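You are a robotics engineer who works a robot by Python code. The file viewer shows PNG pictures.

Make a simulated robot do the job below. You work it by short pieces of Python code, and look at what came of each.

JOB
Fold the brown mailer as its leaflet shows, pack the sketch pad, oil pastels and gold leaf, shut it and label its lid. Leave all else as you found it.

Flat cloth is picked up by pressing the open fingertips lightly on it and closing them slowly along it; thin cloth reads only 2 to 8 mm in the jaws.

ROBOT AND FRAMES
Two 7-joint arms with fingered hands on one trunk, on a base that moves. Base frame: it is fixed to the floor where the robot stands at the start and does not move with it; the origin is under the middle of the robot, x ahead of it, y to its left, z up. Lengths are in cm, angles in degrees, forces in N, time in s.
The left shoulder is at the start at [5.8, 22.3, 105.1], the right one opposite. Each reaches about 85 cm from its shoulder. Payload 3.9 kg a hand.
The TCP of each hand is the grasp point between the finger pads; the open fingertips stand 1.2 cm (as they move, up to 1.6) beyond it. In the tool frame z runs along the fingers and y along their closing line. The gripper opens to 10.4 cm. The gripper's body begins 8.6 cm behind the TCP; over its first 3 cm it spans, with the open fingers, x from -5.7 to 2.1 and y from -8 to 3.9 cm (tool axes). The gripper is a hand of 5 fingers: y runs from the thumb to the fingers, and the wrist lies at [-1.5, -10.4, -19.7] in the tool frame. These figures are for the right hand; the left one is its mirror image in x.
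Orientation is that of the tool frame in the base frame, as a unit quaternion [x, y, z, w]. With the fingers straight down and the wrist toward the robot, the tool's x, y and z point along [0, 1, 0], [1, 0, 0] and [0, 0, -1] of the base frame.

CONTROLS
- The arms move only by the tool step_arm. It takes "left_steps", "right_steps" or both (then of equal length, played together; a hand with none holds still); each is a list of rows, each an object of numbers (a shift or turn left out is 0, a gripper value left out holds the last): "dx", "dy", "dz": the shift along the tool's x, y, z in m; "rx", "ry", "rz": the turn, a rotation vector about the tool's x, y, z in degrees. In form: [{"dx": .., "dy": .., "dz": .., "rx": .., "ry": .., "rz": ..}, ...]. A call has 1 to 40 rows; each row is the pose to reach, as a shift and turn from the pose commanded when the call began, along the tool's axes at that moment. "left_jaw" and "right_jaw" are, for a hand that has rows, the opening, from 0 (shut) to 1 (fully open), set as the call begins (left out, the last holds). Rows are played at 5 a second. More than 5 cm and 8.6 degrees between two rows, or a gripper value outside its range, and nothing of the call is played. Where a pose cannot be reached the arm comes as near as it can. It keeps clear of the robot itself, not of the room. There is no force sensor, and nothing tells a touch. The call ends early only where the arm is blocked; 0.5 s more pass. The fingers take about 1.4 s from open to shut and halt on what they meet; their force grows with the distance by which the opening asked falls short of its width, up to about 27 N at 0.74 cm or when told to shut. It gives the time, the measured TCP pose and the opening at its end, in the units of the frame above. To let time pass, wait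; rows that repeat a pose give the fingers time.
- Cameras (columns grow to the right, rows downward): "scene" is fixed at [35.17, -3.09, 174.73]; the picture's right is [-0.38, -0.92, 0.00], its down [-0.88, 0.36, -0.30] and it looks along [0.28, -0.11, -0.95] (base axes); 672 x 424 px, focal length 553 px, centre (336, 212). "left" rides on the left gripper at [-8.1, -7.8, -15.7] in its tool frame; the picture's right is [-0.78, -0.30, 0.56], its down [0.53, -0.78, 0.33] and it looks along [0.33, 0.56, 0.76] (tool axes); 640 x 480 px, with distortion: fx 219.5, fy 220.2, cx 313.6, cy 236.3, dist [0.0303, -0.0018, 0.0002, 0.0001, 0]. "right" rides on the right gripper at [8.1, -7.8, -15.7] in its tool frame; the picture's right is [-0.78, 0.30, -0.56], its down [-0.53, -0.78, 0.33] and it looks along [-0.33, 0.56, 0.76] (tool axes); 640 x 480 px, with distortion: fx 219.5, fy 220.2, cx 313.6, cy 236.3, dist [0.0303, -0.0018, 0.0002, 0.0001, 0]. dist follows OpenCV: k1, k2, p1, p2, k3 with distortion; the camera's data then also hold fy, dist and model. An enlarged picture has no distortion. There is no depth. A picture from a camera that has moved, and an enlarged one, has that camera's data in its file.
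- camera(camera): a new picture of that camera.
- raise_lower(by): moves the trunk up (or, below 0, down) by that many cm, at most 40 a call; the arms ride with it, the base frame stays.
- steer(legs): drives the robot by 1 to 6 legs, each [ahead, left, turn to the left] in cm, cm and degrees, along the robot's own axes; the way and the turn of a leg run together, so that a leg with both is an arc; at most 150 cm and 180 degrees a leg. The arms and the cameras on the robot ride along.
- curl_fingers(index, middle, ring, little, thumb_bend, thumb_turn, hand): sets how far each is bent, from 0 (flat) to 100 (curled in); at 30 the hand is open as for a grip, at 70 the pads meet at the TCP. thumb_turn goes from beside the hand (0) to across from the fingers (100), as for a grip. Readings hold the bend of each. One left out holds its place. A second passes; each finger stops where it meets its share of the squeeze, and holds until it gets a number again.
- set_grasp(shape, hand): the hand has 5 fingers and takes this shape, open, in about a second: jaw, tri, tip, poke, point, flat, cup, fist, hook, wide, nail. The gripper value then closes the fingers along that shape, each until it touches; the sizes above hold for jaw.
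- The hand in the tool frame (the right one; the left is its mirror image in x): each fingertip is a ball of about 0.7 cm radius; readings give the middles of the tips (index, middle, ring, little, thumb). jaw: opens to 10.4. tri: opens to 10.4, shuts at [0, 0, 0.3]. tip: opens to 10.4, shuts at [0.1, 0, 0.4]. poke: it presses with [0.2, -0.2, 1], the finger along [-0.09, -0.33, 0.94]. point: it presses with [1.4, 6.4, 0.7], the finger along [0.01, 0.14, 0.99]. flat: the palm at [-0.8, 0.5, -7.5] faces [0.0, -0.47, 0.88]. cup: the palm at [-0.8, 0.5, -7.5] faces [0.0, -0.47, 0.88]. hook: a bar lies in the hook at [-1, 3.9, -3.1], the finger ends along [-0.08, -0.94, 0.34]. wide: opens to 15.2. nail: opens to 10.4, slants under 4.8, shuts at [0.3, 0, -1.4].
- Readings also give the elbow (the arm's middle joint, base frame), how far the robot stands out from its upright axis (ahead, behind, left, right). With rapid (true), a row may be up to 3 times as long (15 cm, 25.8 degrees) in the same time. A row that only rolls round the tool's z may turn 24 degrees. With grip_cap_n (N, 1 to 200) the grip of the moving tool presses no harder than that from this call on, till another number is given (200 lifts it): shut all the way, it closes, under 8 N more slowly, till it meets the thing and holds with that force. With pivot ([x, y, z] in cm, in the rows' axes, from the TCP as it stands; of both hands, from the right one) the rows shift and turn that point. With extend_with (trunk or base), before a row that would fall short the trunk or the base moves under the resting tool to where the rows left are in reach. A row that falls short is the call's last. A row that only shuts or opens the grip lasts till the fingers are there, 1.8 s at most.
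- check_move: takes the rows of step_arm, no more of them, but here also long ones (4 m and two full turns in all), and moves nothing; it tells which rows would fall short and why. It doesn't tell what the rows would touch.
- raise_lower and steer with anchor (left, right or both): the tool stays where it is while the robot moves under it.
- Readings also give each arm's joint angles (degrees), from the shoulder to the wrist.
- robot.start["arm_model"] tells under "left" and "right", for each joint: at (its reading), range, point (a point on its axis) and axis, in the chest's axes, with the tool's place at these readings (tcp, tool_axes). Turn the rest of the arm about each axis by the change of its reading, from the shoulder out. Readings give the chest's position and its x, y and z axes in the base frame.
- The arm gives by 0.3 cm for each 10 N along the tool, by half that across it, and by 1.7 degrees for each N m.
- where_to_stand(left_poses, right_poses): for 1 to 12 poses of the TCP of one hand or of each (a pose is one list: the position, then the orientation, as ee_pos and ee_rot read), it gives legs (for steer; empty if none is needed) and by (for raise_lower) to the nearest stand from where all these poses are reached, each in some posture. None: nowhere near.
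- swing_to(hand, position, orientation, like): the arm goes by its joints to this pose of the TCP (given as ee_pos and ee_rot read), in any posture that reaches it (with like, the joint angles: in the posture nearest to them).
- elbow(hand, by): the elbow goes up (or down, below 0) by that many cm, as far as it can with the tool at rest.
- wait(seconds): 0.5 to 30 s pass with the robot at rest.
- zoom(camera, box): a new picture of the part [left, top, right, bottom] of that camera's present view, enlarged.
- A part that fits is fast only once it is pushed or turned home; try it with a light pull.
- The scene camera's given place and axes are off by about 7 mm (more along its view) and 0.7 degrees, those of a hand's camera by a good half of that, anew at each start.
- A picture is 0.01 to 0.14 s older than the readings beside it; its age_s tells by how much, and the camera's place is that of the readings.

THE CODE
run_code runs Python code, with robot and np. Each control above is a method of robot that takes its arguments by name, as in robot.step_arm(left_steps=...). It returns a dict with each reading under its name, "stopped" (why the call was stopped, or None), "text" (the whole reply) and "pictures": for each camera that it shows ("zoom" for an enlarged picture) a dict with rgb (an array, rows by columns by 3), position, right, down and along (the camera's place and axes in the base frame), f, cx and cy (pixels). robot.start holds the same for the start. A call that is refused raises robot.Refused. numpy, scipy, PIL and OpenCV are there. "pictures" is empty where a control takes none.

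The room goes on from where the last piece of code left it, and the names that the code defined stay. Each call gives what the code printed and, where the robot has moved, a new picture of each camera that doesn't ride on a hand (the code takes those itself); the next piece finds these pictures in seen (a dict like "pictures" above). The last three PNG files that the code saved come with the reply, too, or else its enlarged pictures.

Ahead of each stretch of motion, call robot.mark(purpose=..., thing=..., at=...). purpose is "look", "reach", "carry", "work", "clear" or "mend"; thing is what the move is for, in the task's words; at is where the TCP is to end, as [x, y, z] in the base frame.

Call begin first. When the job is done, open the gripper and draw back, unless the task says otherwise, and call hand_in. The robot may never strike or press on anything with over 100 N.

Request:
begin()

```text
The code runs in /workdir/runs/start0.
time_s: 0.0
left_ee_pos: [61.41, 11.05, 91.63]
left_ee_rot: [0.707, 0.707, 0.0, -0.001]
left_width: 10.37
left_shape: jaw
left_bend: [30.0, 30.0, 30.0, 30.0, 30.0, 97.0]
left_fingertips: [[-0.58, 5.83, 0.27], [1.2, 5.91, 0.38], [2.81, 5.98, 0.01], [4.3, 5.78, -1.83], [0.04, -5.84, 0.18]]
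left_joint angles: [68.1, 8.3, -26.7, 92.7, 17.4, -108.1, 28.3]
left_elbow: [34.71, 26.34, 89.92]
right_ee_pos: [42.96, -34.92, 98.11]
right_ee_rot: [0.708, 0.707, 0.001, -0.001]
right_width: 10.35
right_shape: jaw
right_bend: [30.0, 30.0, 30.0, 30.0, 30.0, 97.0]
right_fingertips: [[0.63, 5.81, 0.4], [-1.1, 5.9, 0.37], [-2.81, 5.86, 0.04], [-4.33, 5.69, -1.93], [0.0, -5.9, 0.17]]
right_joint angles: [16.0, 130.0, -2.9, 125.0, 102.6, -40.4, 39.6]
right_elbow: [5.51, -47.47, 126.31]
trunk travel left (down, up): [-17.5, 21.6]
robot x, y, heading: [-0.14, 0.08, -0.0]
stands out: [68.9, 42.4, 32.7, 55.5]
chest position: [1.9, -0.06, 105.65]
chest axes: [[0.9858, 0.0002, -0.168], [0.0, 1.0, 0.0013], [0.168, -0.0013, 0.9858]]
at 0 s; pictures: scene
```

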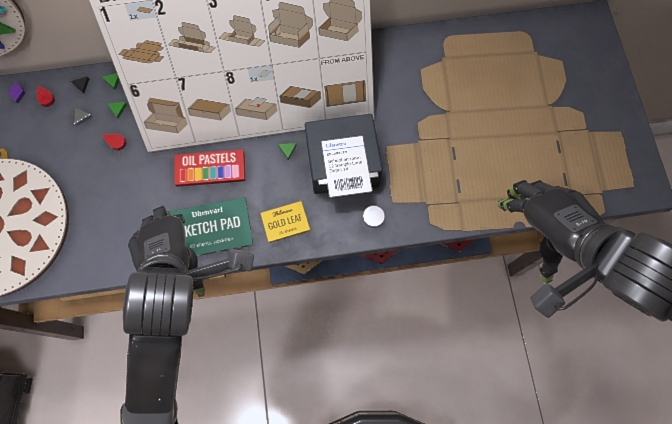

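```python
from PIL import Image
import cv2
print(robot.start.keys())
print(robot.start['arm_model'])
p=robot.start['pictures']['scene']
print({k:v for k,v in p.items() if k!='rgb'})
def save(pic,name,s=1):
    im=Image.fromarray(pic['rgb'])
    if s!=1: im=im.resize((int(im.width*s),int(im.height*s)),Image.LANCZOS)
    im.save(name)
z1=robot.zoom(camera='scene',box=[90,0,240,155])['pictures']['zoom']; save(z1,'z1.png')
z2=robot.zoom(camera='scene',box=[230,0,390,140])['pictures']['zoom']; save(z2,'z2.png')
z3=robot.zoom(camera='scene',box=[370,10,660,250])['pictures']['zoom']; save(z3,'z3.png')
print(z1['rgb'].shape,{k:v for k,v in z1.items() if k!='rgb'})
```

```text
dict_keys(['stopped', 'text', 'time_s', 'left_ee_pos', 'left_ee_rot', 'left_width', 'left_shape', 'left_bend', 'left_fingertips', 'left_joint angles', 'left_elbow', 'right_ee_pos', 'right_ee_rot', 'right_width', 'right_shape', 'right_bend', 'right_fingertips', 'right_joint angles', 'right_elbow', 'trunk travel left (down, up)', 'robot x, y, heading', 'stands out', 'chest position', 'chest axes', 'pictures', 'arm_model'])
{'left': {'at': [68.1, 8.3, -26.7, 92.72, 17.43, -108.09, 28.34], 'range': [[-66.0, 170.0], [-23.0, 147.0], [-147.0, 147.0], [2.0, 144.0], [-164.0, 164.0], [-115.0, 115.0], [-172.0, 172.0]], 'point': [[3.83, 15.49, 0.02], [3.84, 22.44, 0.01], [12.87, 23.85, -3.6], [34.72, 26.26, -10.42], [39.96, 22.15, -3.12], [47.11, 12.9, 13.79], [51.11, 12.89, 10.02]], 'axis': [[-0.0002, -1.0, 0.0013], [0.3715, 0.0011, 0.9284], [-0.9187, -0.1437, 0.3678], [-0.0474, -0.8846, -0.464], [-0.3479, 0.45, -0.8225], [-0.3257, -0.8807, -0.3441], [-0.7277, 0.0011, 0.6859]], 'slides': [False, False, False, False, False, False, False], 'tcp': [60.73, 11.37, -3.89], 'tool_axes': [[0.0001, 1.0, -0.0016], [0.9857, 0.0002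, 0.1683], [0.1683, -0.0016, -0.9857]]}, 'right': {'at': [15.97, 130.05, -2.89, 125.04, 102.64, -40.36, 39.62], 'range': [[-66.0, 170.0], [-23.0, 147.0], [-147.0, 147.0], [2.0, 144.0], [-164.0, 164.0], [-115.0, 115.0], [-172.0, 172.0]], 'point': [[3.83, -15.22, 0.06], [3.83, -22.17, 0.07], [2.08, -29.68, 6.16], [-0.07, -47.28, 20.84], [9.43, -44.58, 20.58], [27.88, -36.1, 17.3], [31.88, -36.1, 13.53]], 'axis': [[-0.0002, -1.0, 0.0013], [-0.961, -0.0001, -0.2765], [-0.1781, -0.7647, 0.6193], [-0.1629, 0.6436, 0.7478], [0.8968, 0.4126, -0.1598], [0.437, -0.7698, 0.4651], [0.728, -0.001, -0.6856]], 'slides': [False, False, False, False, False, False, False], 'tcp': [41.5, -34.62, -0.38], 'tool_axes': [[0.0002, 1.0, -0.0012], [0.9857, 0.0, 0.1688], [0.1688, -0.0012, -0.9857]]}}
{'position': array([ 35.17,  -3.09, 174.73]), 'right': array([-0.3816, -0.9243,  0.    ]), 'down': array([-0.8823,  0.3643, -0.2981]), 'along': array([ 0.2756, -0.1138, -0.9545]), 'f': 552.7, 'cx': 336.0, 'cy': 212.0, 'age_s': 0.025}
(424, 672, 3) {'position': array([ 35.17,  -3.09, 174.73]), 'right': array([-0.3816, -0.9243,  0.    ]), 'down': array([-0.8823,  0.3643, -0.2981]), 'along': array([ 0.2756, -0.1138, -0.9545]), 'f': 1511.8, 'cx': 803.8, 'cy': 579.9, 'age_s': 0.025}
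at 0 s; pictures: z1.png, z2.png, z3.png
```

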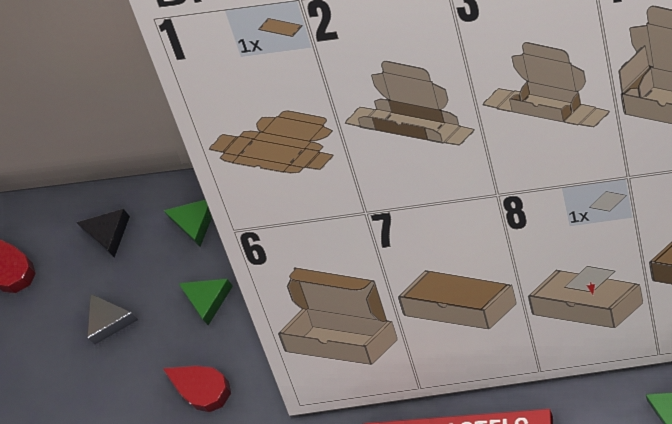

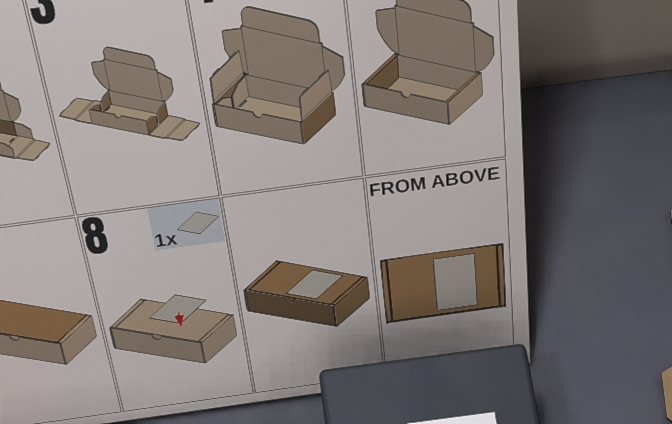

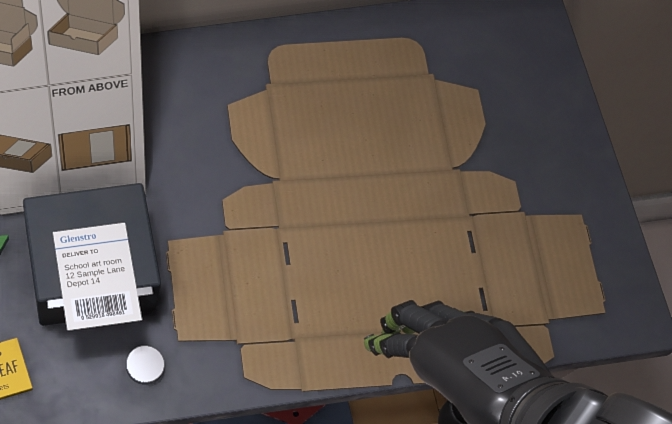

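```python
l=robot.camera(camera='left')['pictures']['left']; r=robot.camera(camera='right')['pictures']['right']
save(l,'l.png',2); save(r,'r.png',2)
ims=[]
for box in [[112,10,222,80],[212,0,322,70],[285,0,395,70],[135,80,245,150],[225,65,335,135],[285,50,395,120]]:
    z=robot.zoom(camera='scene',box=box)['pictures']['zoom']; ims.append(z['rgb'])
Image.fromarray(np.vstack([np.hstack(ims[0:2]),np.hstack(ims[2:4]),np.hstack(ims[4:6])])).save('m.png')
print({k:v for k,v in l.items() if k!='rgb'});print({k:v for k,v in r.items() if k!='rgb'})
```

```text
{'position': array([ 53.75,   3.02, 107.28]), 'right': array([-0.2964, -0.7759, -0.5569]), 'down': array([-0.7776,  0.5346, -0.3309]), 'along': array([ 0.5545,  0.335 , -0.7618]), 'f': 219.5, 'cx': 313.6, 'cy': 236.3, 'fy': 220.2, 'dist': array([ 0.0303, -0.0018,  0.0002,  0.0001,  0.    ]), 'model': 'radial', 'age_s': 0.029}
{'position': array([ 35.  , -26.75, 113.97]), 'right': array([ 0.2966, -0.7775,  0.5546]), 'down': array([-0.7772, -0.534 , -0.3329]), 'along': array([ 0.5549, -0.3324, -0.7626]), 'f': 219.5, 'cx': 313.6, 'cy': 236.3, 'fy': 220.2, 'dist': array([ 0.0303, -0.0018,  0.0002,  0.0001,  0.    ]), 'model': 'radial', 'age_s': 0.025}
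at 0 s; pictures: l.png, r.png, m.png
```

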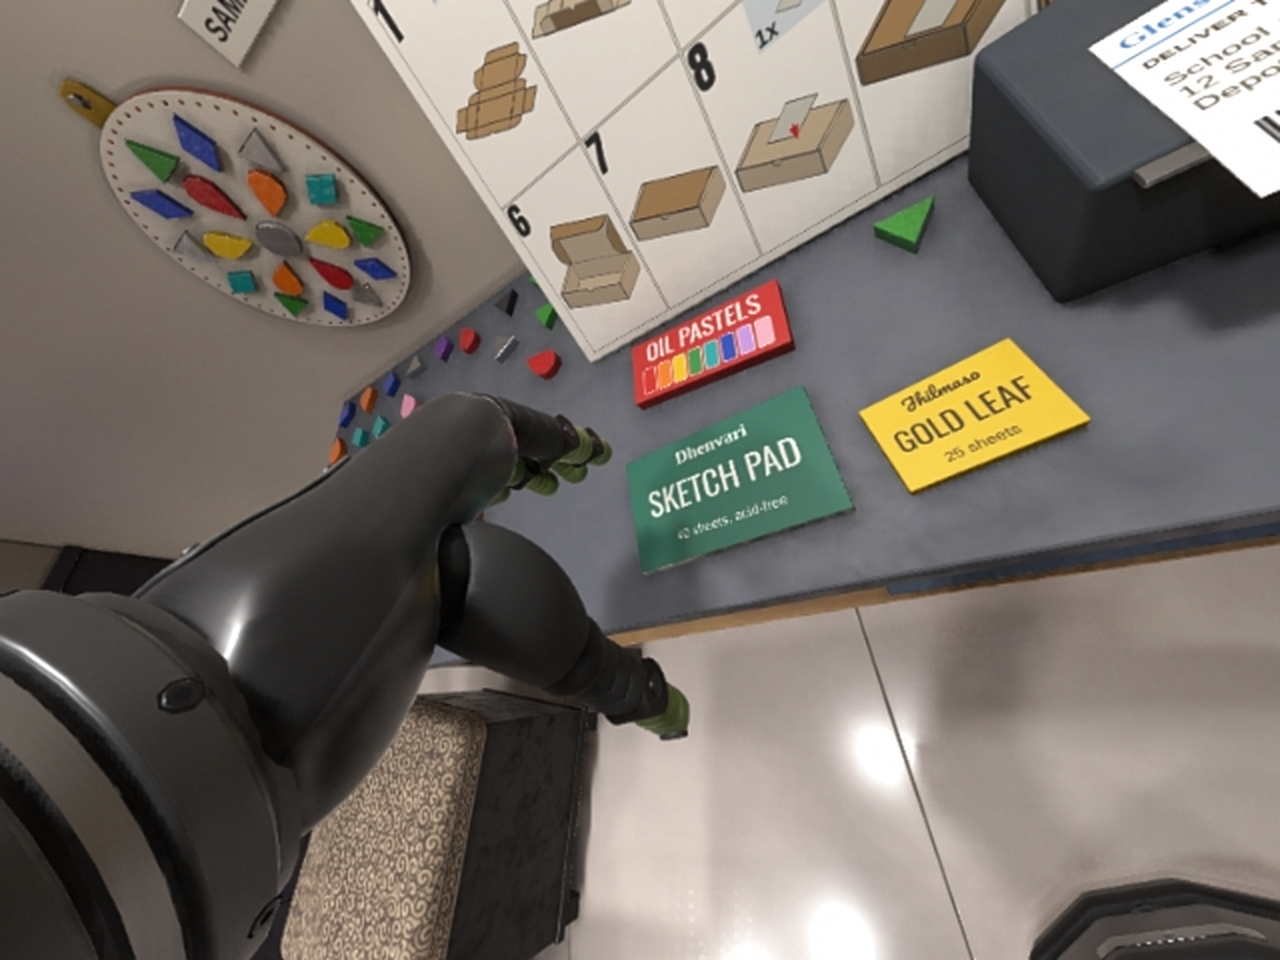

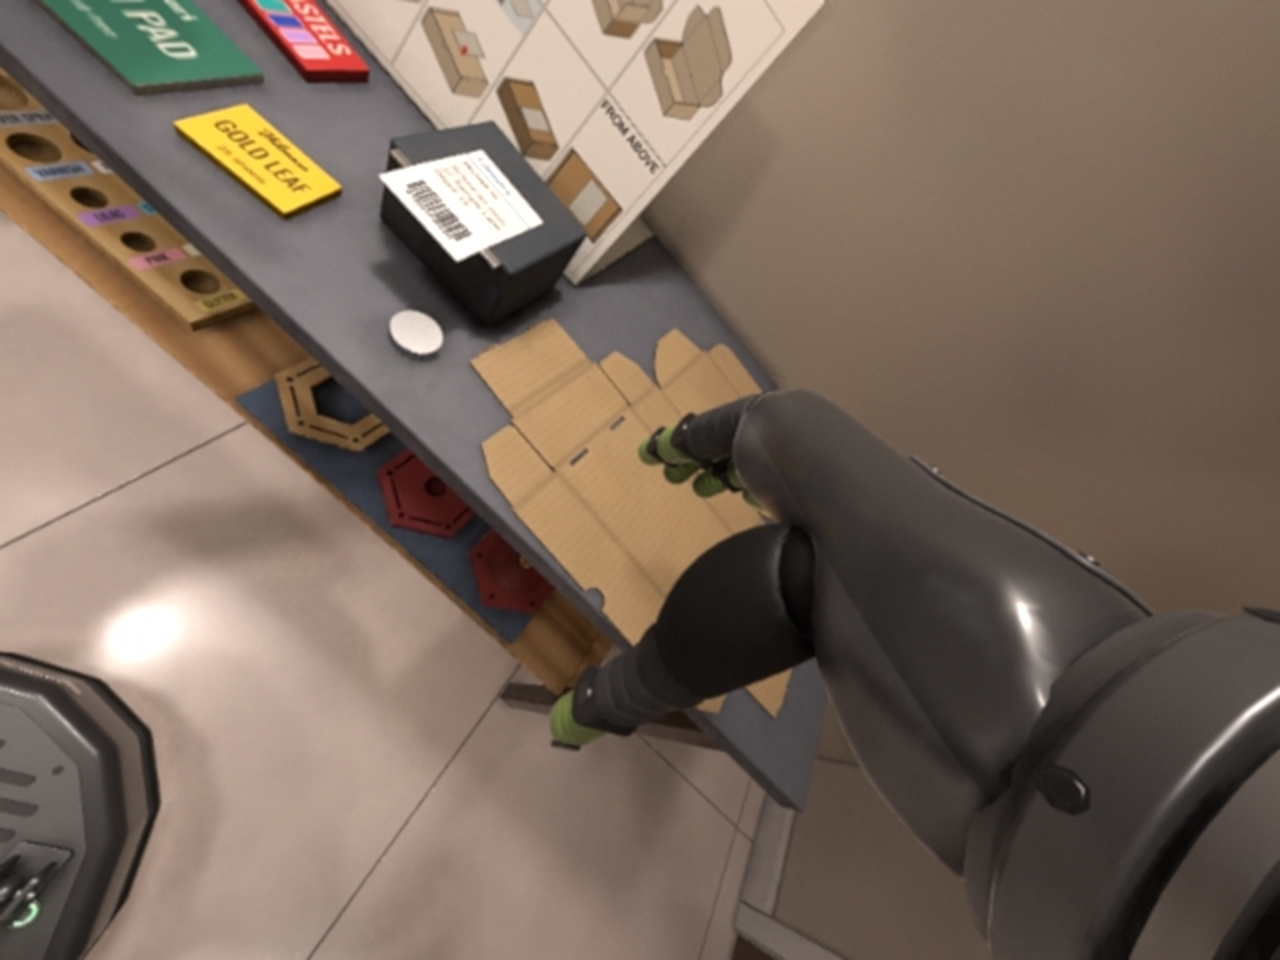

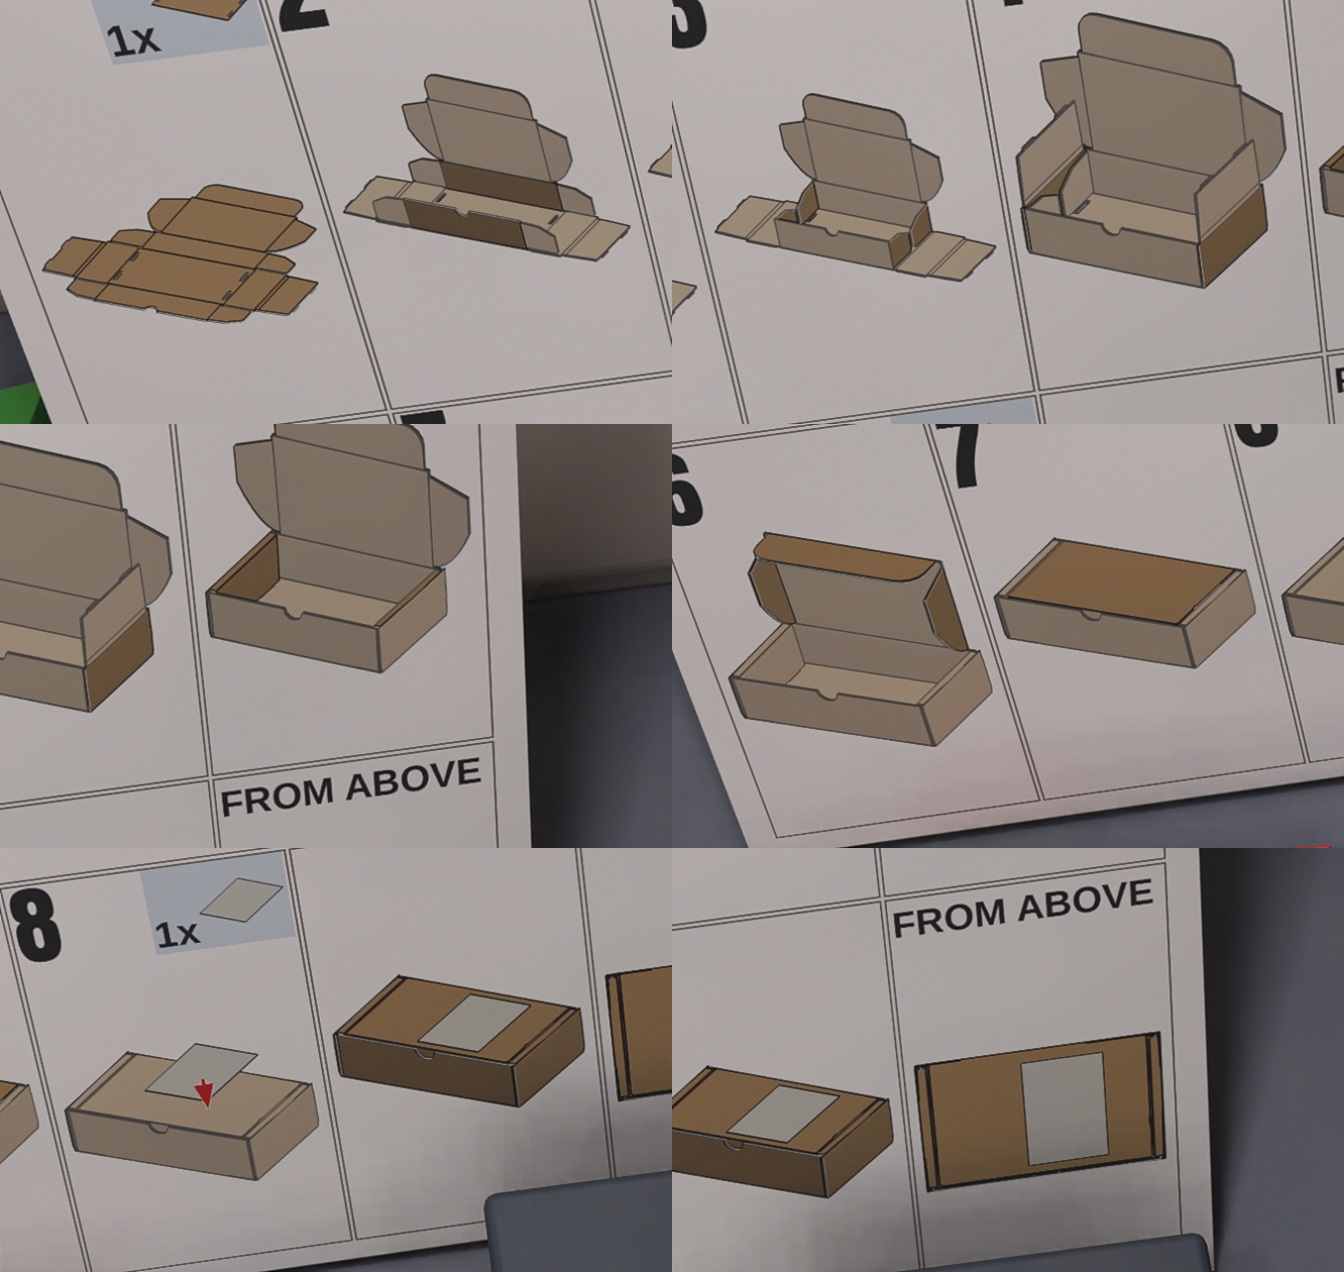

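```python
Z={}
def zm(name,cam,box):
    z=robot.zoom(camera=cam,box=box)['pictures']['zoom']; Z[name]=z; return z
def grid(names,fn,cols=2,s=1):
    ims=[Z[n]['rgb'] for n in names]
    H=max(i.shape[0] for i in ims);W=max(i.shape[1] for i in ims)
    rows=(len(ims)+cols-1)//cols
    o=np.zeros((rows*H,cols*W,3),np.uint8)
    for k,i in enumerate(ims):
        o[(k//cols)*H:(k//cols)*H+i.shape[0],(k%cols)*W:(k%cols)*W+i.shape[1]]=i
    im=Image.fromarray(o)
    if s!=1: im=im.resize((int(im.width*s),int(im.height*s)),Image.LANCZOS)
    im.save(fn)
zm('a','scene',[375,130,543,236]); save(Z['a'],'a.png',2)
zm('b','scene',[490,105,658,211]); save(Z['b'],'b.png',2)
zm('c','scene',[410,25,578,131]); save(Z['c'],'c.png',2)
for k in 'abc': print(Z[k]['f'],Z[k]['cx'],Z[k]['cy'])
```

```text
2210.7 -156.0 328.0
2210.7 -616.0 428.0
2210.7 -296.0 748.0
at 0 s; pictures: a.png, b.png, c.png
```

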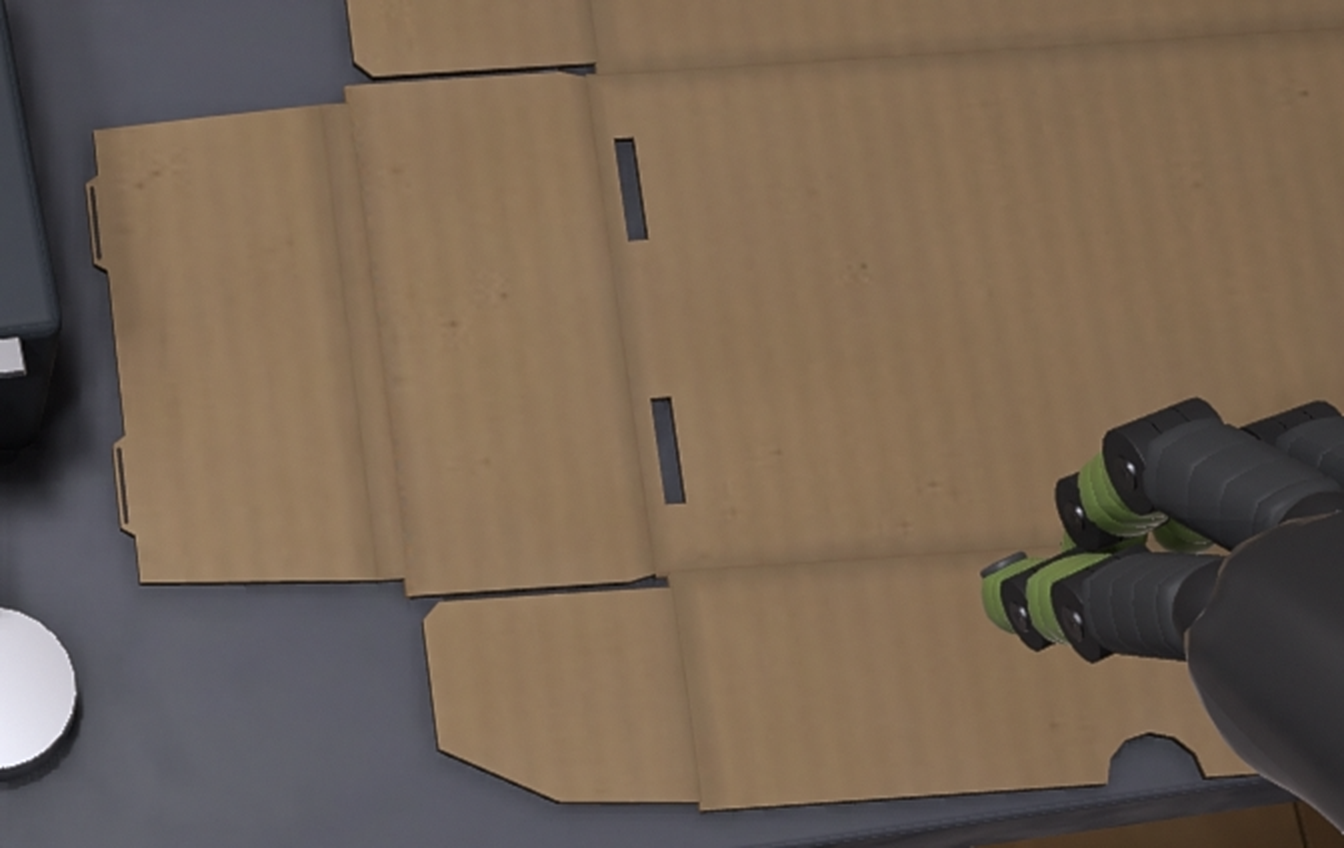

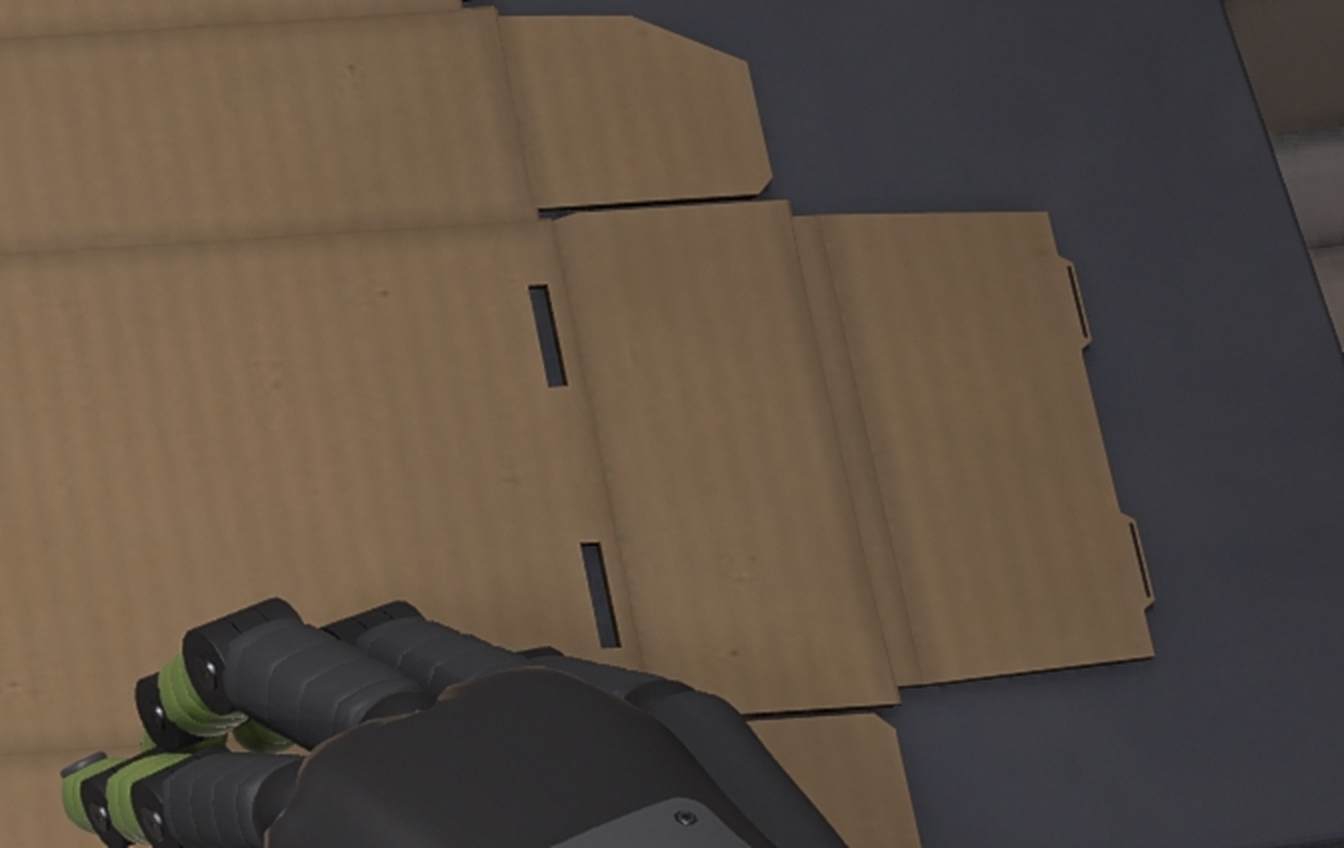

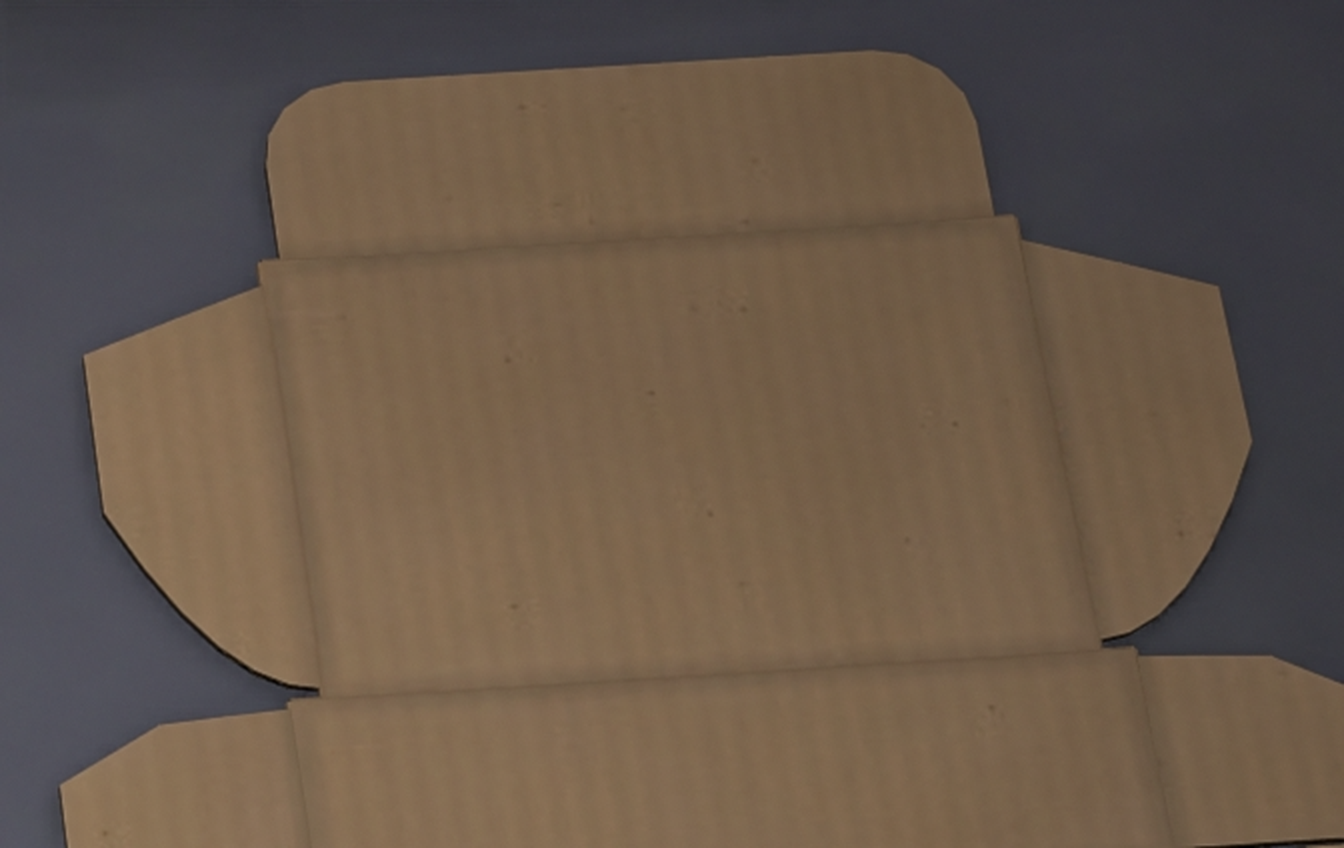

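```python
zm('r1','right',[220,150,380,270]); save(Z['r1'],'r1.png',2)
zm('r2','right',[160,50,320,170]); save(Z['r2'],'r2.png',2)
zm('r3','right',[230,230,430,380]); save(Z['r3'],'r3.png',2)
for k in ['r1','r2','r3']: print({a:b for a,b in Z[k].items() if a!='rgb'})
```

```text
{'position': array([ 35.  , -26.75, 113.97]), 'right': array([ 0.2966, -0.7775,  0.5546]), 'down': array([-0.7772, -0.534 , -0.3329]), 'along': array([ 0.5549, -0.3324, -0.7626]), 'f': 882.1, 'cx': 374.1, 'cy': 344.5, 'age_s': 0.025}
{'position': array([ 35.  , -26.75, 113.97]), 'right': array([ 0.2966, -0.7775,  0.5546]), 'down': array([-0.7772, -0.534 , -0.3329]), 'along': array([ 0.5549, -0.3324, -0.7626]), 'f': 891.8, 'cx': 614.1, 'cy': 742.1, 'age_s': 0.025}
{'position': array([ 35.  , -26.75, 113.97]), 'right': array([ 0.2966, -0.7775,  0.5546]), 'down': array([-0.7772, -0.534 , -0.3329]), 'along': array([ 0.5549, -0.3324, -0.7626]), 'f': 707.0, 'cx': 268.1, 'cy': 22.3, 'age_s': 0.025}
at 0 s; pictures: r1.png, r2.png, r3.png
```

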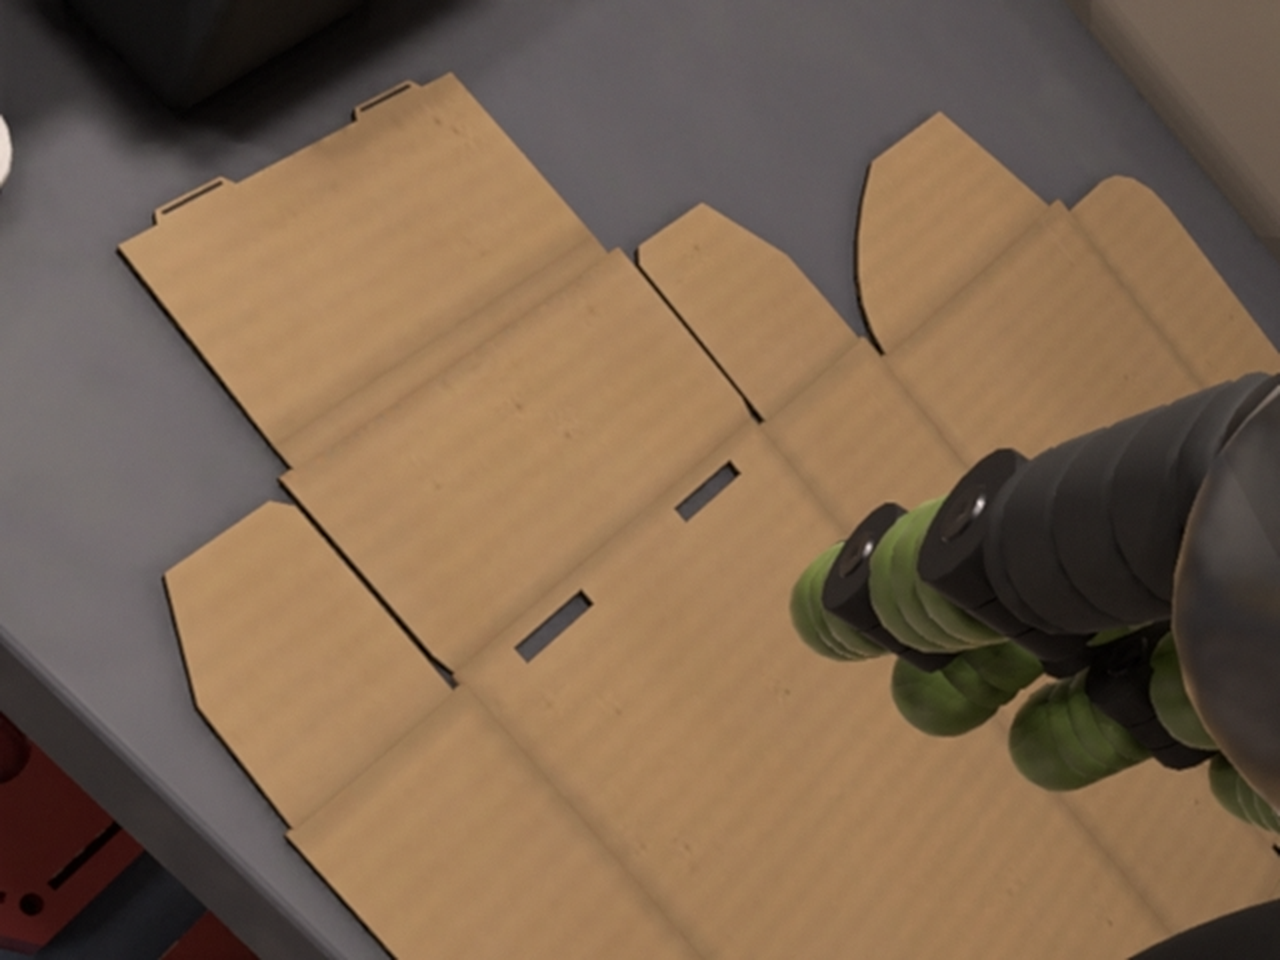

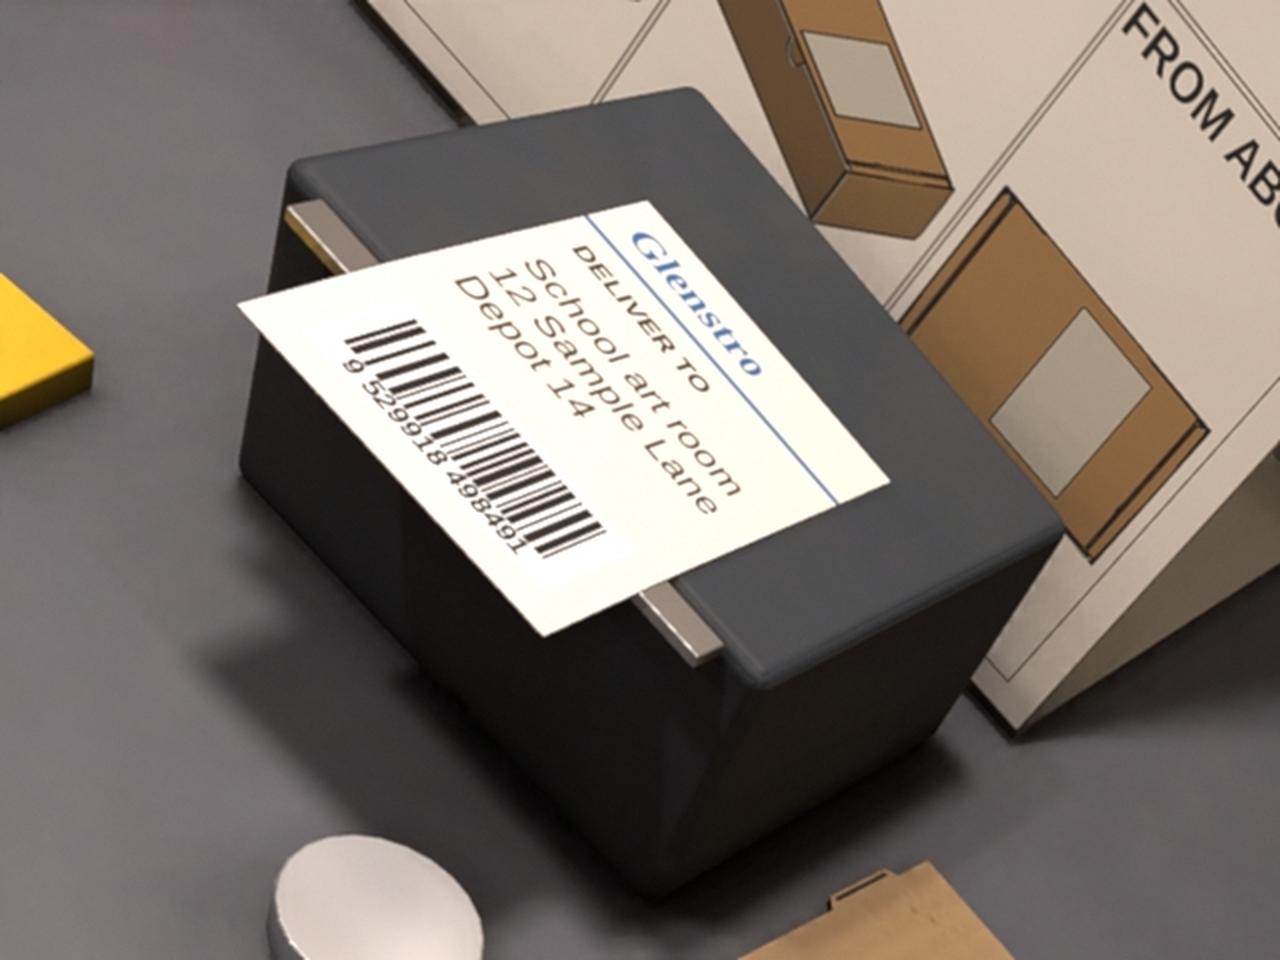

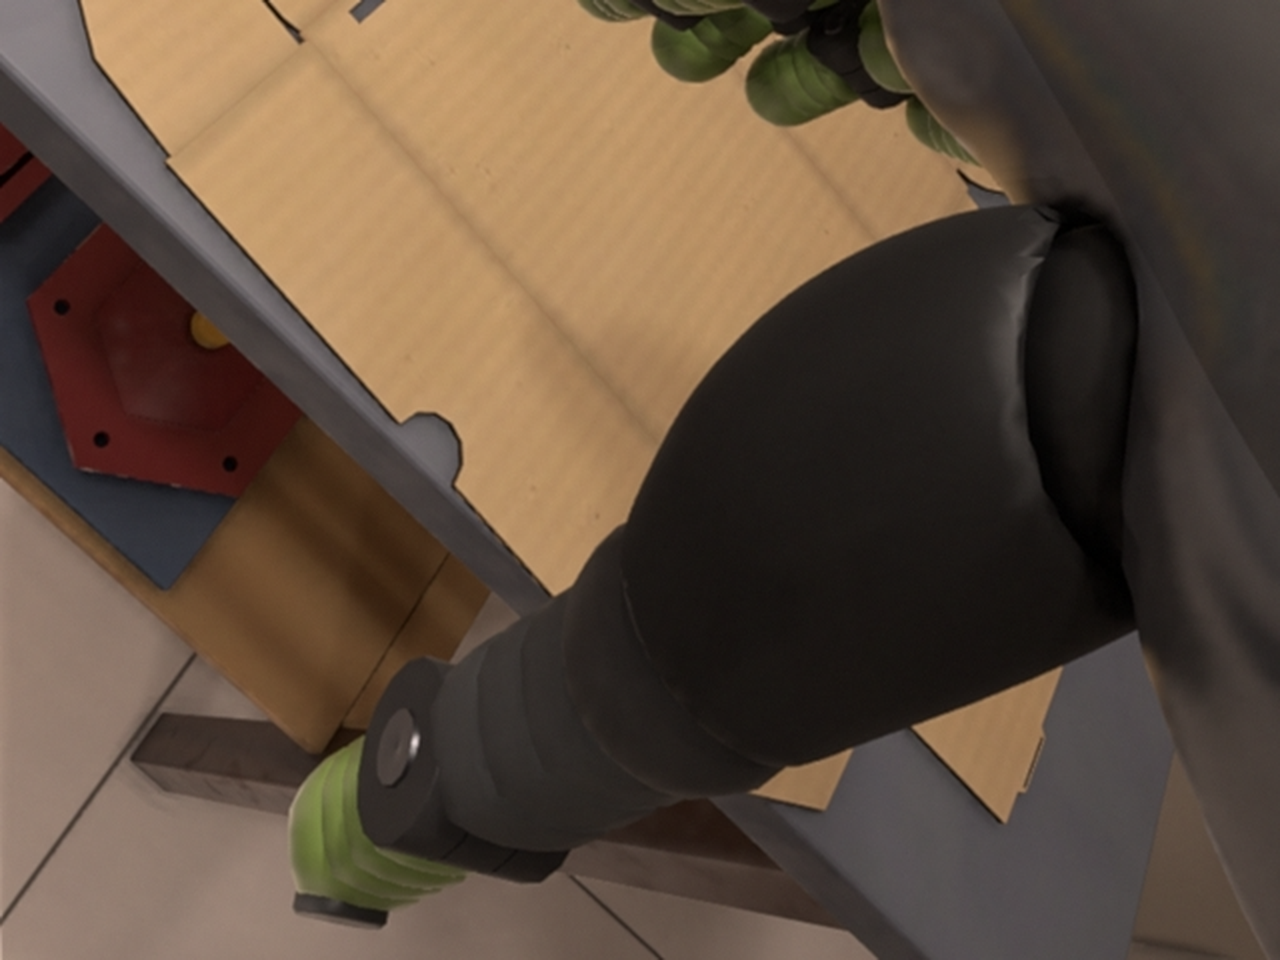

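```python
from scipy.spatial.transform import Rotation as Rot
def ray(p,u,v,s=1):
    u=u/s;v=v/s
    if 'dist' in p and p.get('dist') is not None:
        K=np.array([[p['f'],0,p['cx']],[0,p['fy'],p['cy']],[0,0,1]])
        x,y=cv2.undistortPoints(np.array([[[u,v]]],float),K,np.array(p['dist']))[0,0]
    else: x=(u-p['cx'])/p['f']; y=(v-p['cy'])/p['f']
    d=np.array(p['along'])+x*np.array(p['right'])+y*np.array(p['down'])
    return np.array(p['position'],float),d/np.linalg.norm(d)
def onz(p,u,v,z,s=1):
    o,d=ray(p,u,v,s); return o+d*(z-o[2])/d[2]
def tri(*rays):
    A=np.zeros((3,3));b=np.zeros(3)
    for o,d in rays:
        M=np.eye(3)-np.outer(d,d);A+=M;b+=M@o
    x=np.linalg.solve(A,b)
    return x,[round(float(np.linalg.norm(np.cross(x-o,d))),2) for o,d in rays]
np.set_printoptions(precision=2,suppress=True,linewidth=160)
C=[('a',94,130,452,72),('a',139,582,118,246),('a',345,87,620,248),('a',406,596,279,480),('a',614,138,731,460),('a',648,239,686,521),('a',651,398,582,590),('a',686,502,527,662),('a',700,810,286,833),('a',438,749,164,577),('c',83,356,939,112),('c',104,512,872,161),('c',258,262,1059,200),('c',60,786,702,203)]
for k,u,v,u2,v2 in C:
    print(k,u,v,*tri(ray(Z[k],u,v,2),ray(Z['r1'],u2,v2,2)))
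zm('s_it','scene',[160,140,328,246]); save(Z['s_it'],'a.png',2)
zm('l_it','left',[300,120,560,315]); save(Z['l_it'],'b.png',2)
zm('r_it','right',[0,0,200,150]); save(Z['r_it'],'c.png',2)
```

```text
a 94 130 [ 70.54 -27.68  80.33] [0.27, 0.27]
a 139 582 [ 59.89 -24.01  80.48] [0.39, 0.39]
a 345 87 [ 69.49 -33.69  79.98] [0.22, 0.22]
a 406 596 [ 57.47 -29.53  79.93] [0.4, 0.4]
a 614 138 [ 66.09 -39.11  79.54] [0.21, 0.21]
a 648 239 [ 63.49 -38.68  79.51] [0.25, 0.25]
a 651 398 [ 59.93 -37.02  79.35] [0.29, 0.29]
a 686 502 [ 57.33 -36.6   79.32] [0.34, 0.34]
a 700 810 [ 50.49 -33.5   79.54] [0.45, 0.45]
a 438 749 [ 53.86 -28.61  80.05] [0.44, 0.44]
c 83 356 [ 83.18 -40.67  79.99] [0.07, 0.07]
c 104 512 [ 79.08 -39.26  79.99] [0.13, 0.13]
c 258 262 [ 84.   -45.9   79.86] [0.0, 0.0]
c 60 786 [ 72.84 -35.13  80.  ] [0.2, 0.2]
at 0 s; pictures: a.png, b.png, c.png
```

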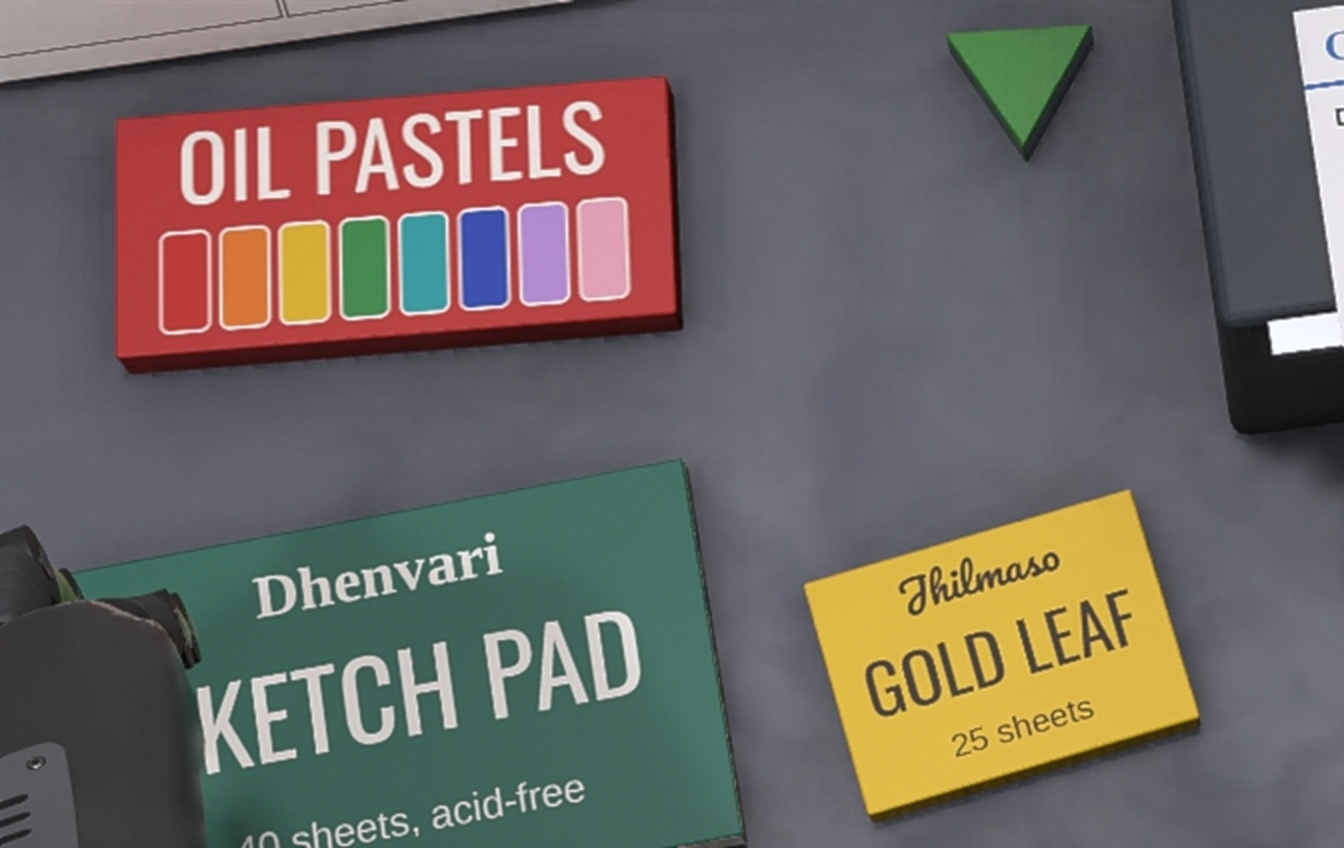

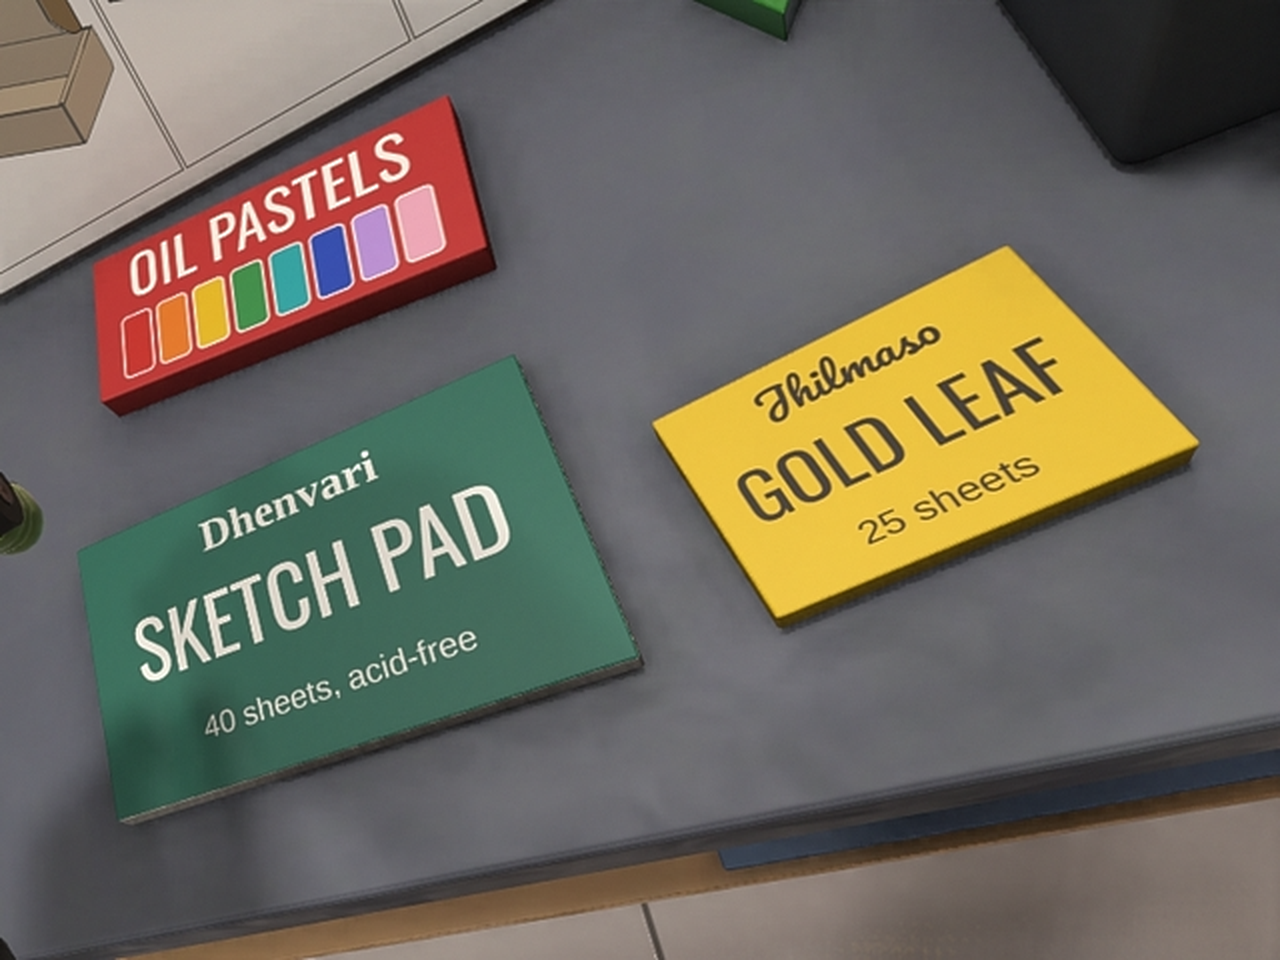

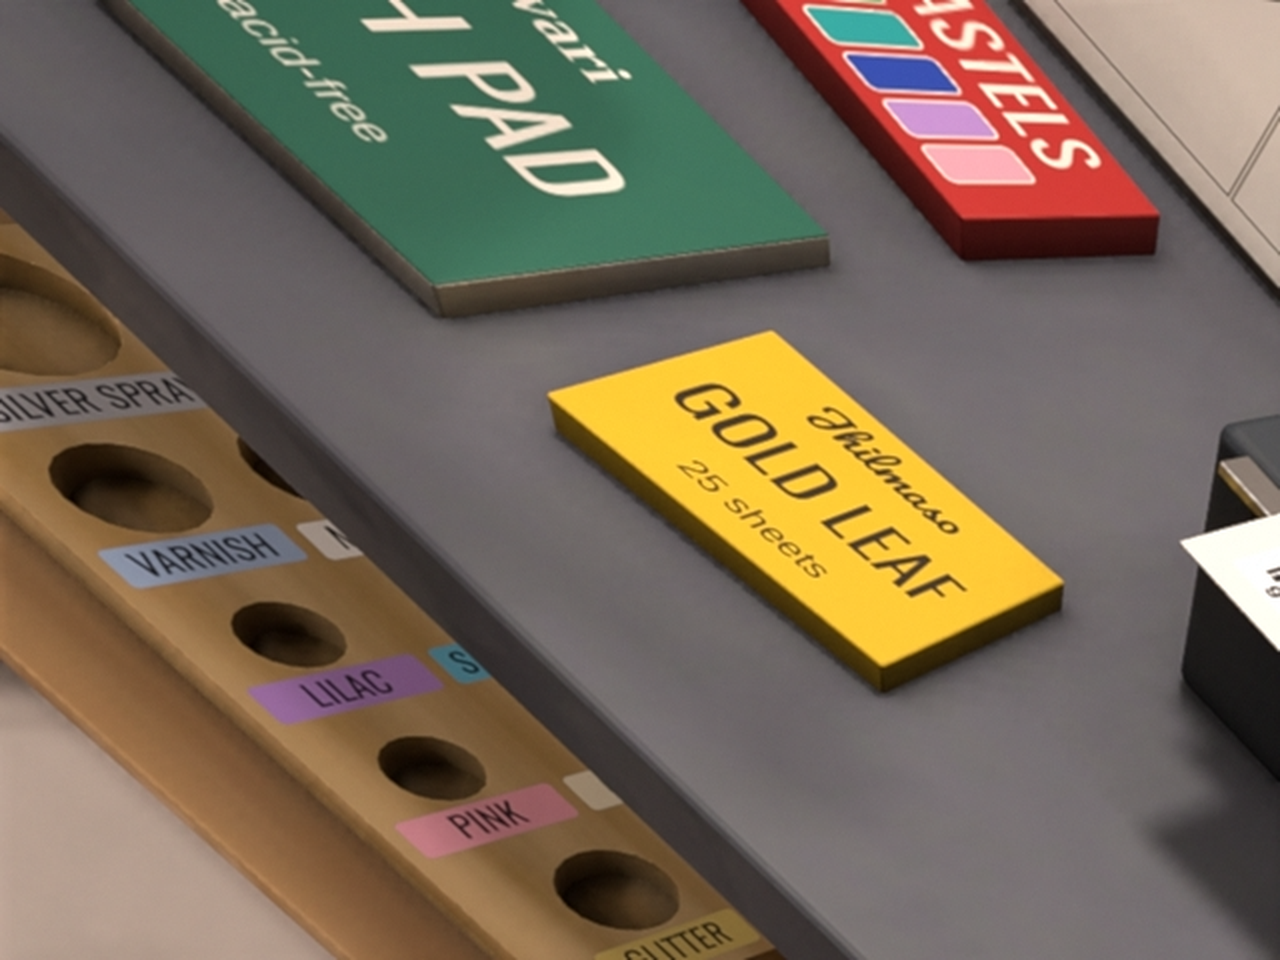

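```python
zm('s_lab','scene',[270,108,438,214]); save(Z['s_lab'],'a.png',2)
zm('l_lab','left',[460,0,640,160]); save(Z['l_lab'],'b.png',2)
zm('l_f','left',[200,180,440,380]); zm('r_f','right',[230,190,470,390]); grid(['l_f','r_f'],'c.png',2,1.3)
def proj(p,X):
    X=np.atleast_2d(X)-np.array(p['position'])
    x=X@np.array(p['right']);y=X@np.array(p['down']);z=X@np.array(p['along'])
    if p.get('dist') is not None:
        a=x/z;b=y/z;r2=a*a+b*b;k=p['dist'];f=1+k[0]*r2+k[1]*r2*r2
        return np.c_[p['cx']+p['f']*(a*f+2*k[2]*a*b+k[3]*(r2+2*a*a)),p['cy']+p['fy']*(b*f+k[2]*(r2+2*b*b)+2*k[3]*a*b)]
    return np.c_[p['cx']+p['f']*x/z,p['cy']+p['f']*y/z]
S=robot.start
def tips(S,h): return np.array(S[h+'_ee_pos'])+Rot.from_quat(S[h+'_ee_rot']).apply(np.array(S[h+'_fingertips']))
print(proj(Z['l_f'],tips(S,'left'))*1.3); print((proj(Z['r_f'],tips(S,'right'))+[640,0])*1.3)
```

```text
[[367.75 138.16]
 [327.79 167.5 ]
 [284.36 188.09]
 [212.68 199.23]
 [484.68 534.86]]
[[1164.53  106.87]
 [1205.38  133.34]
 [1248.91  158.35]
 [1323.61  168.1 ]
 [1052.05  495.72]]
at 0 s; pictures: a.png, b.png, c.png
```

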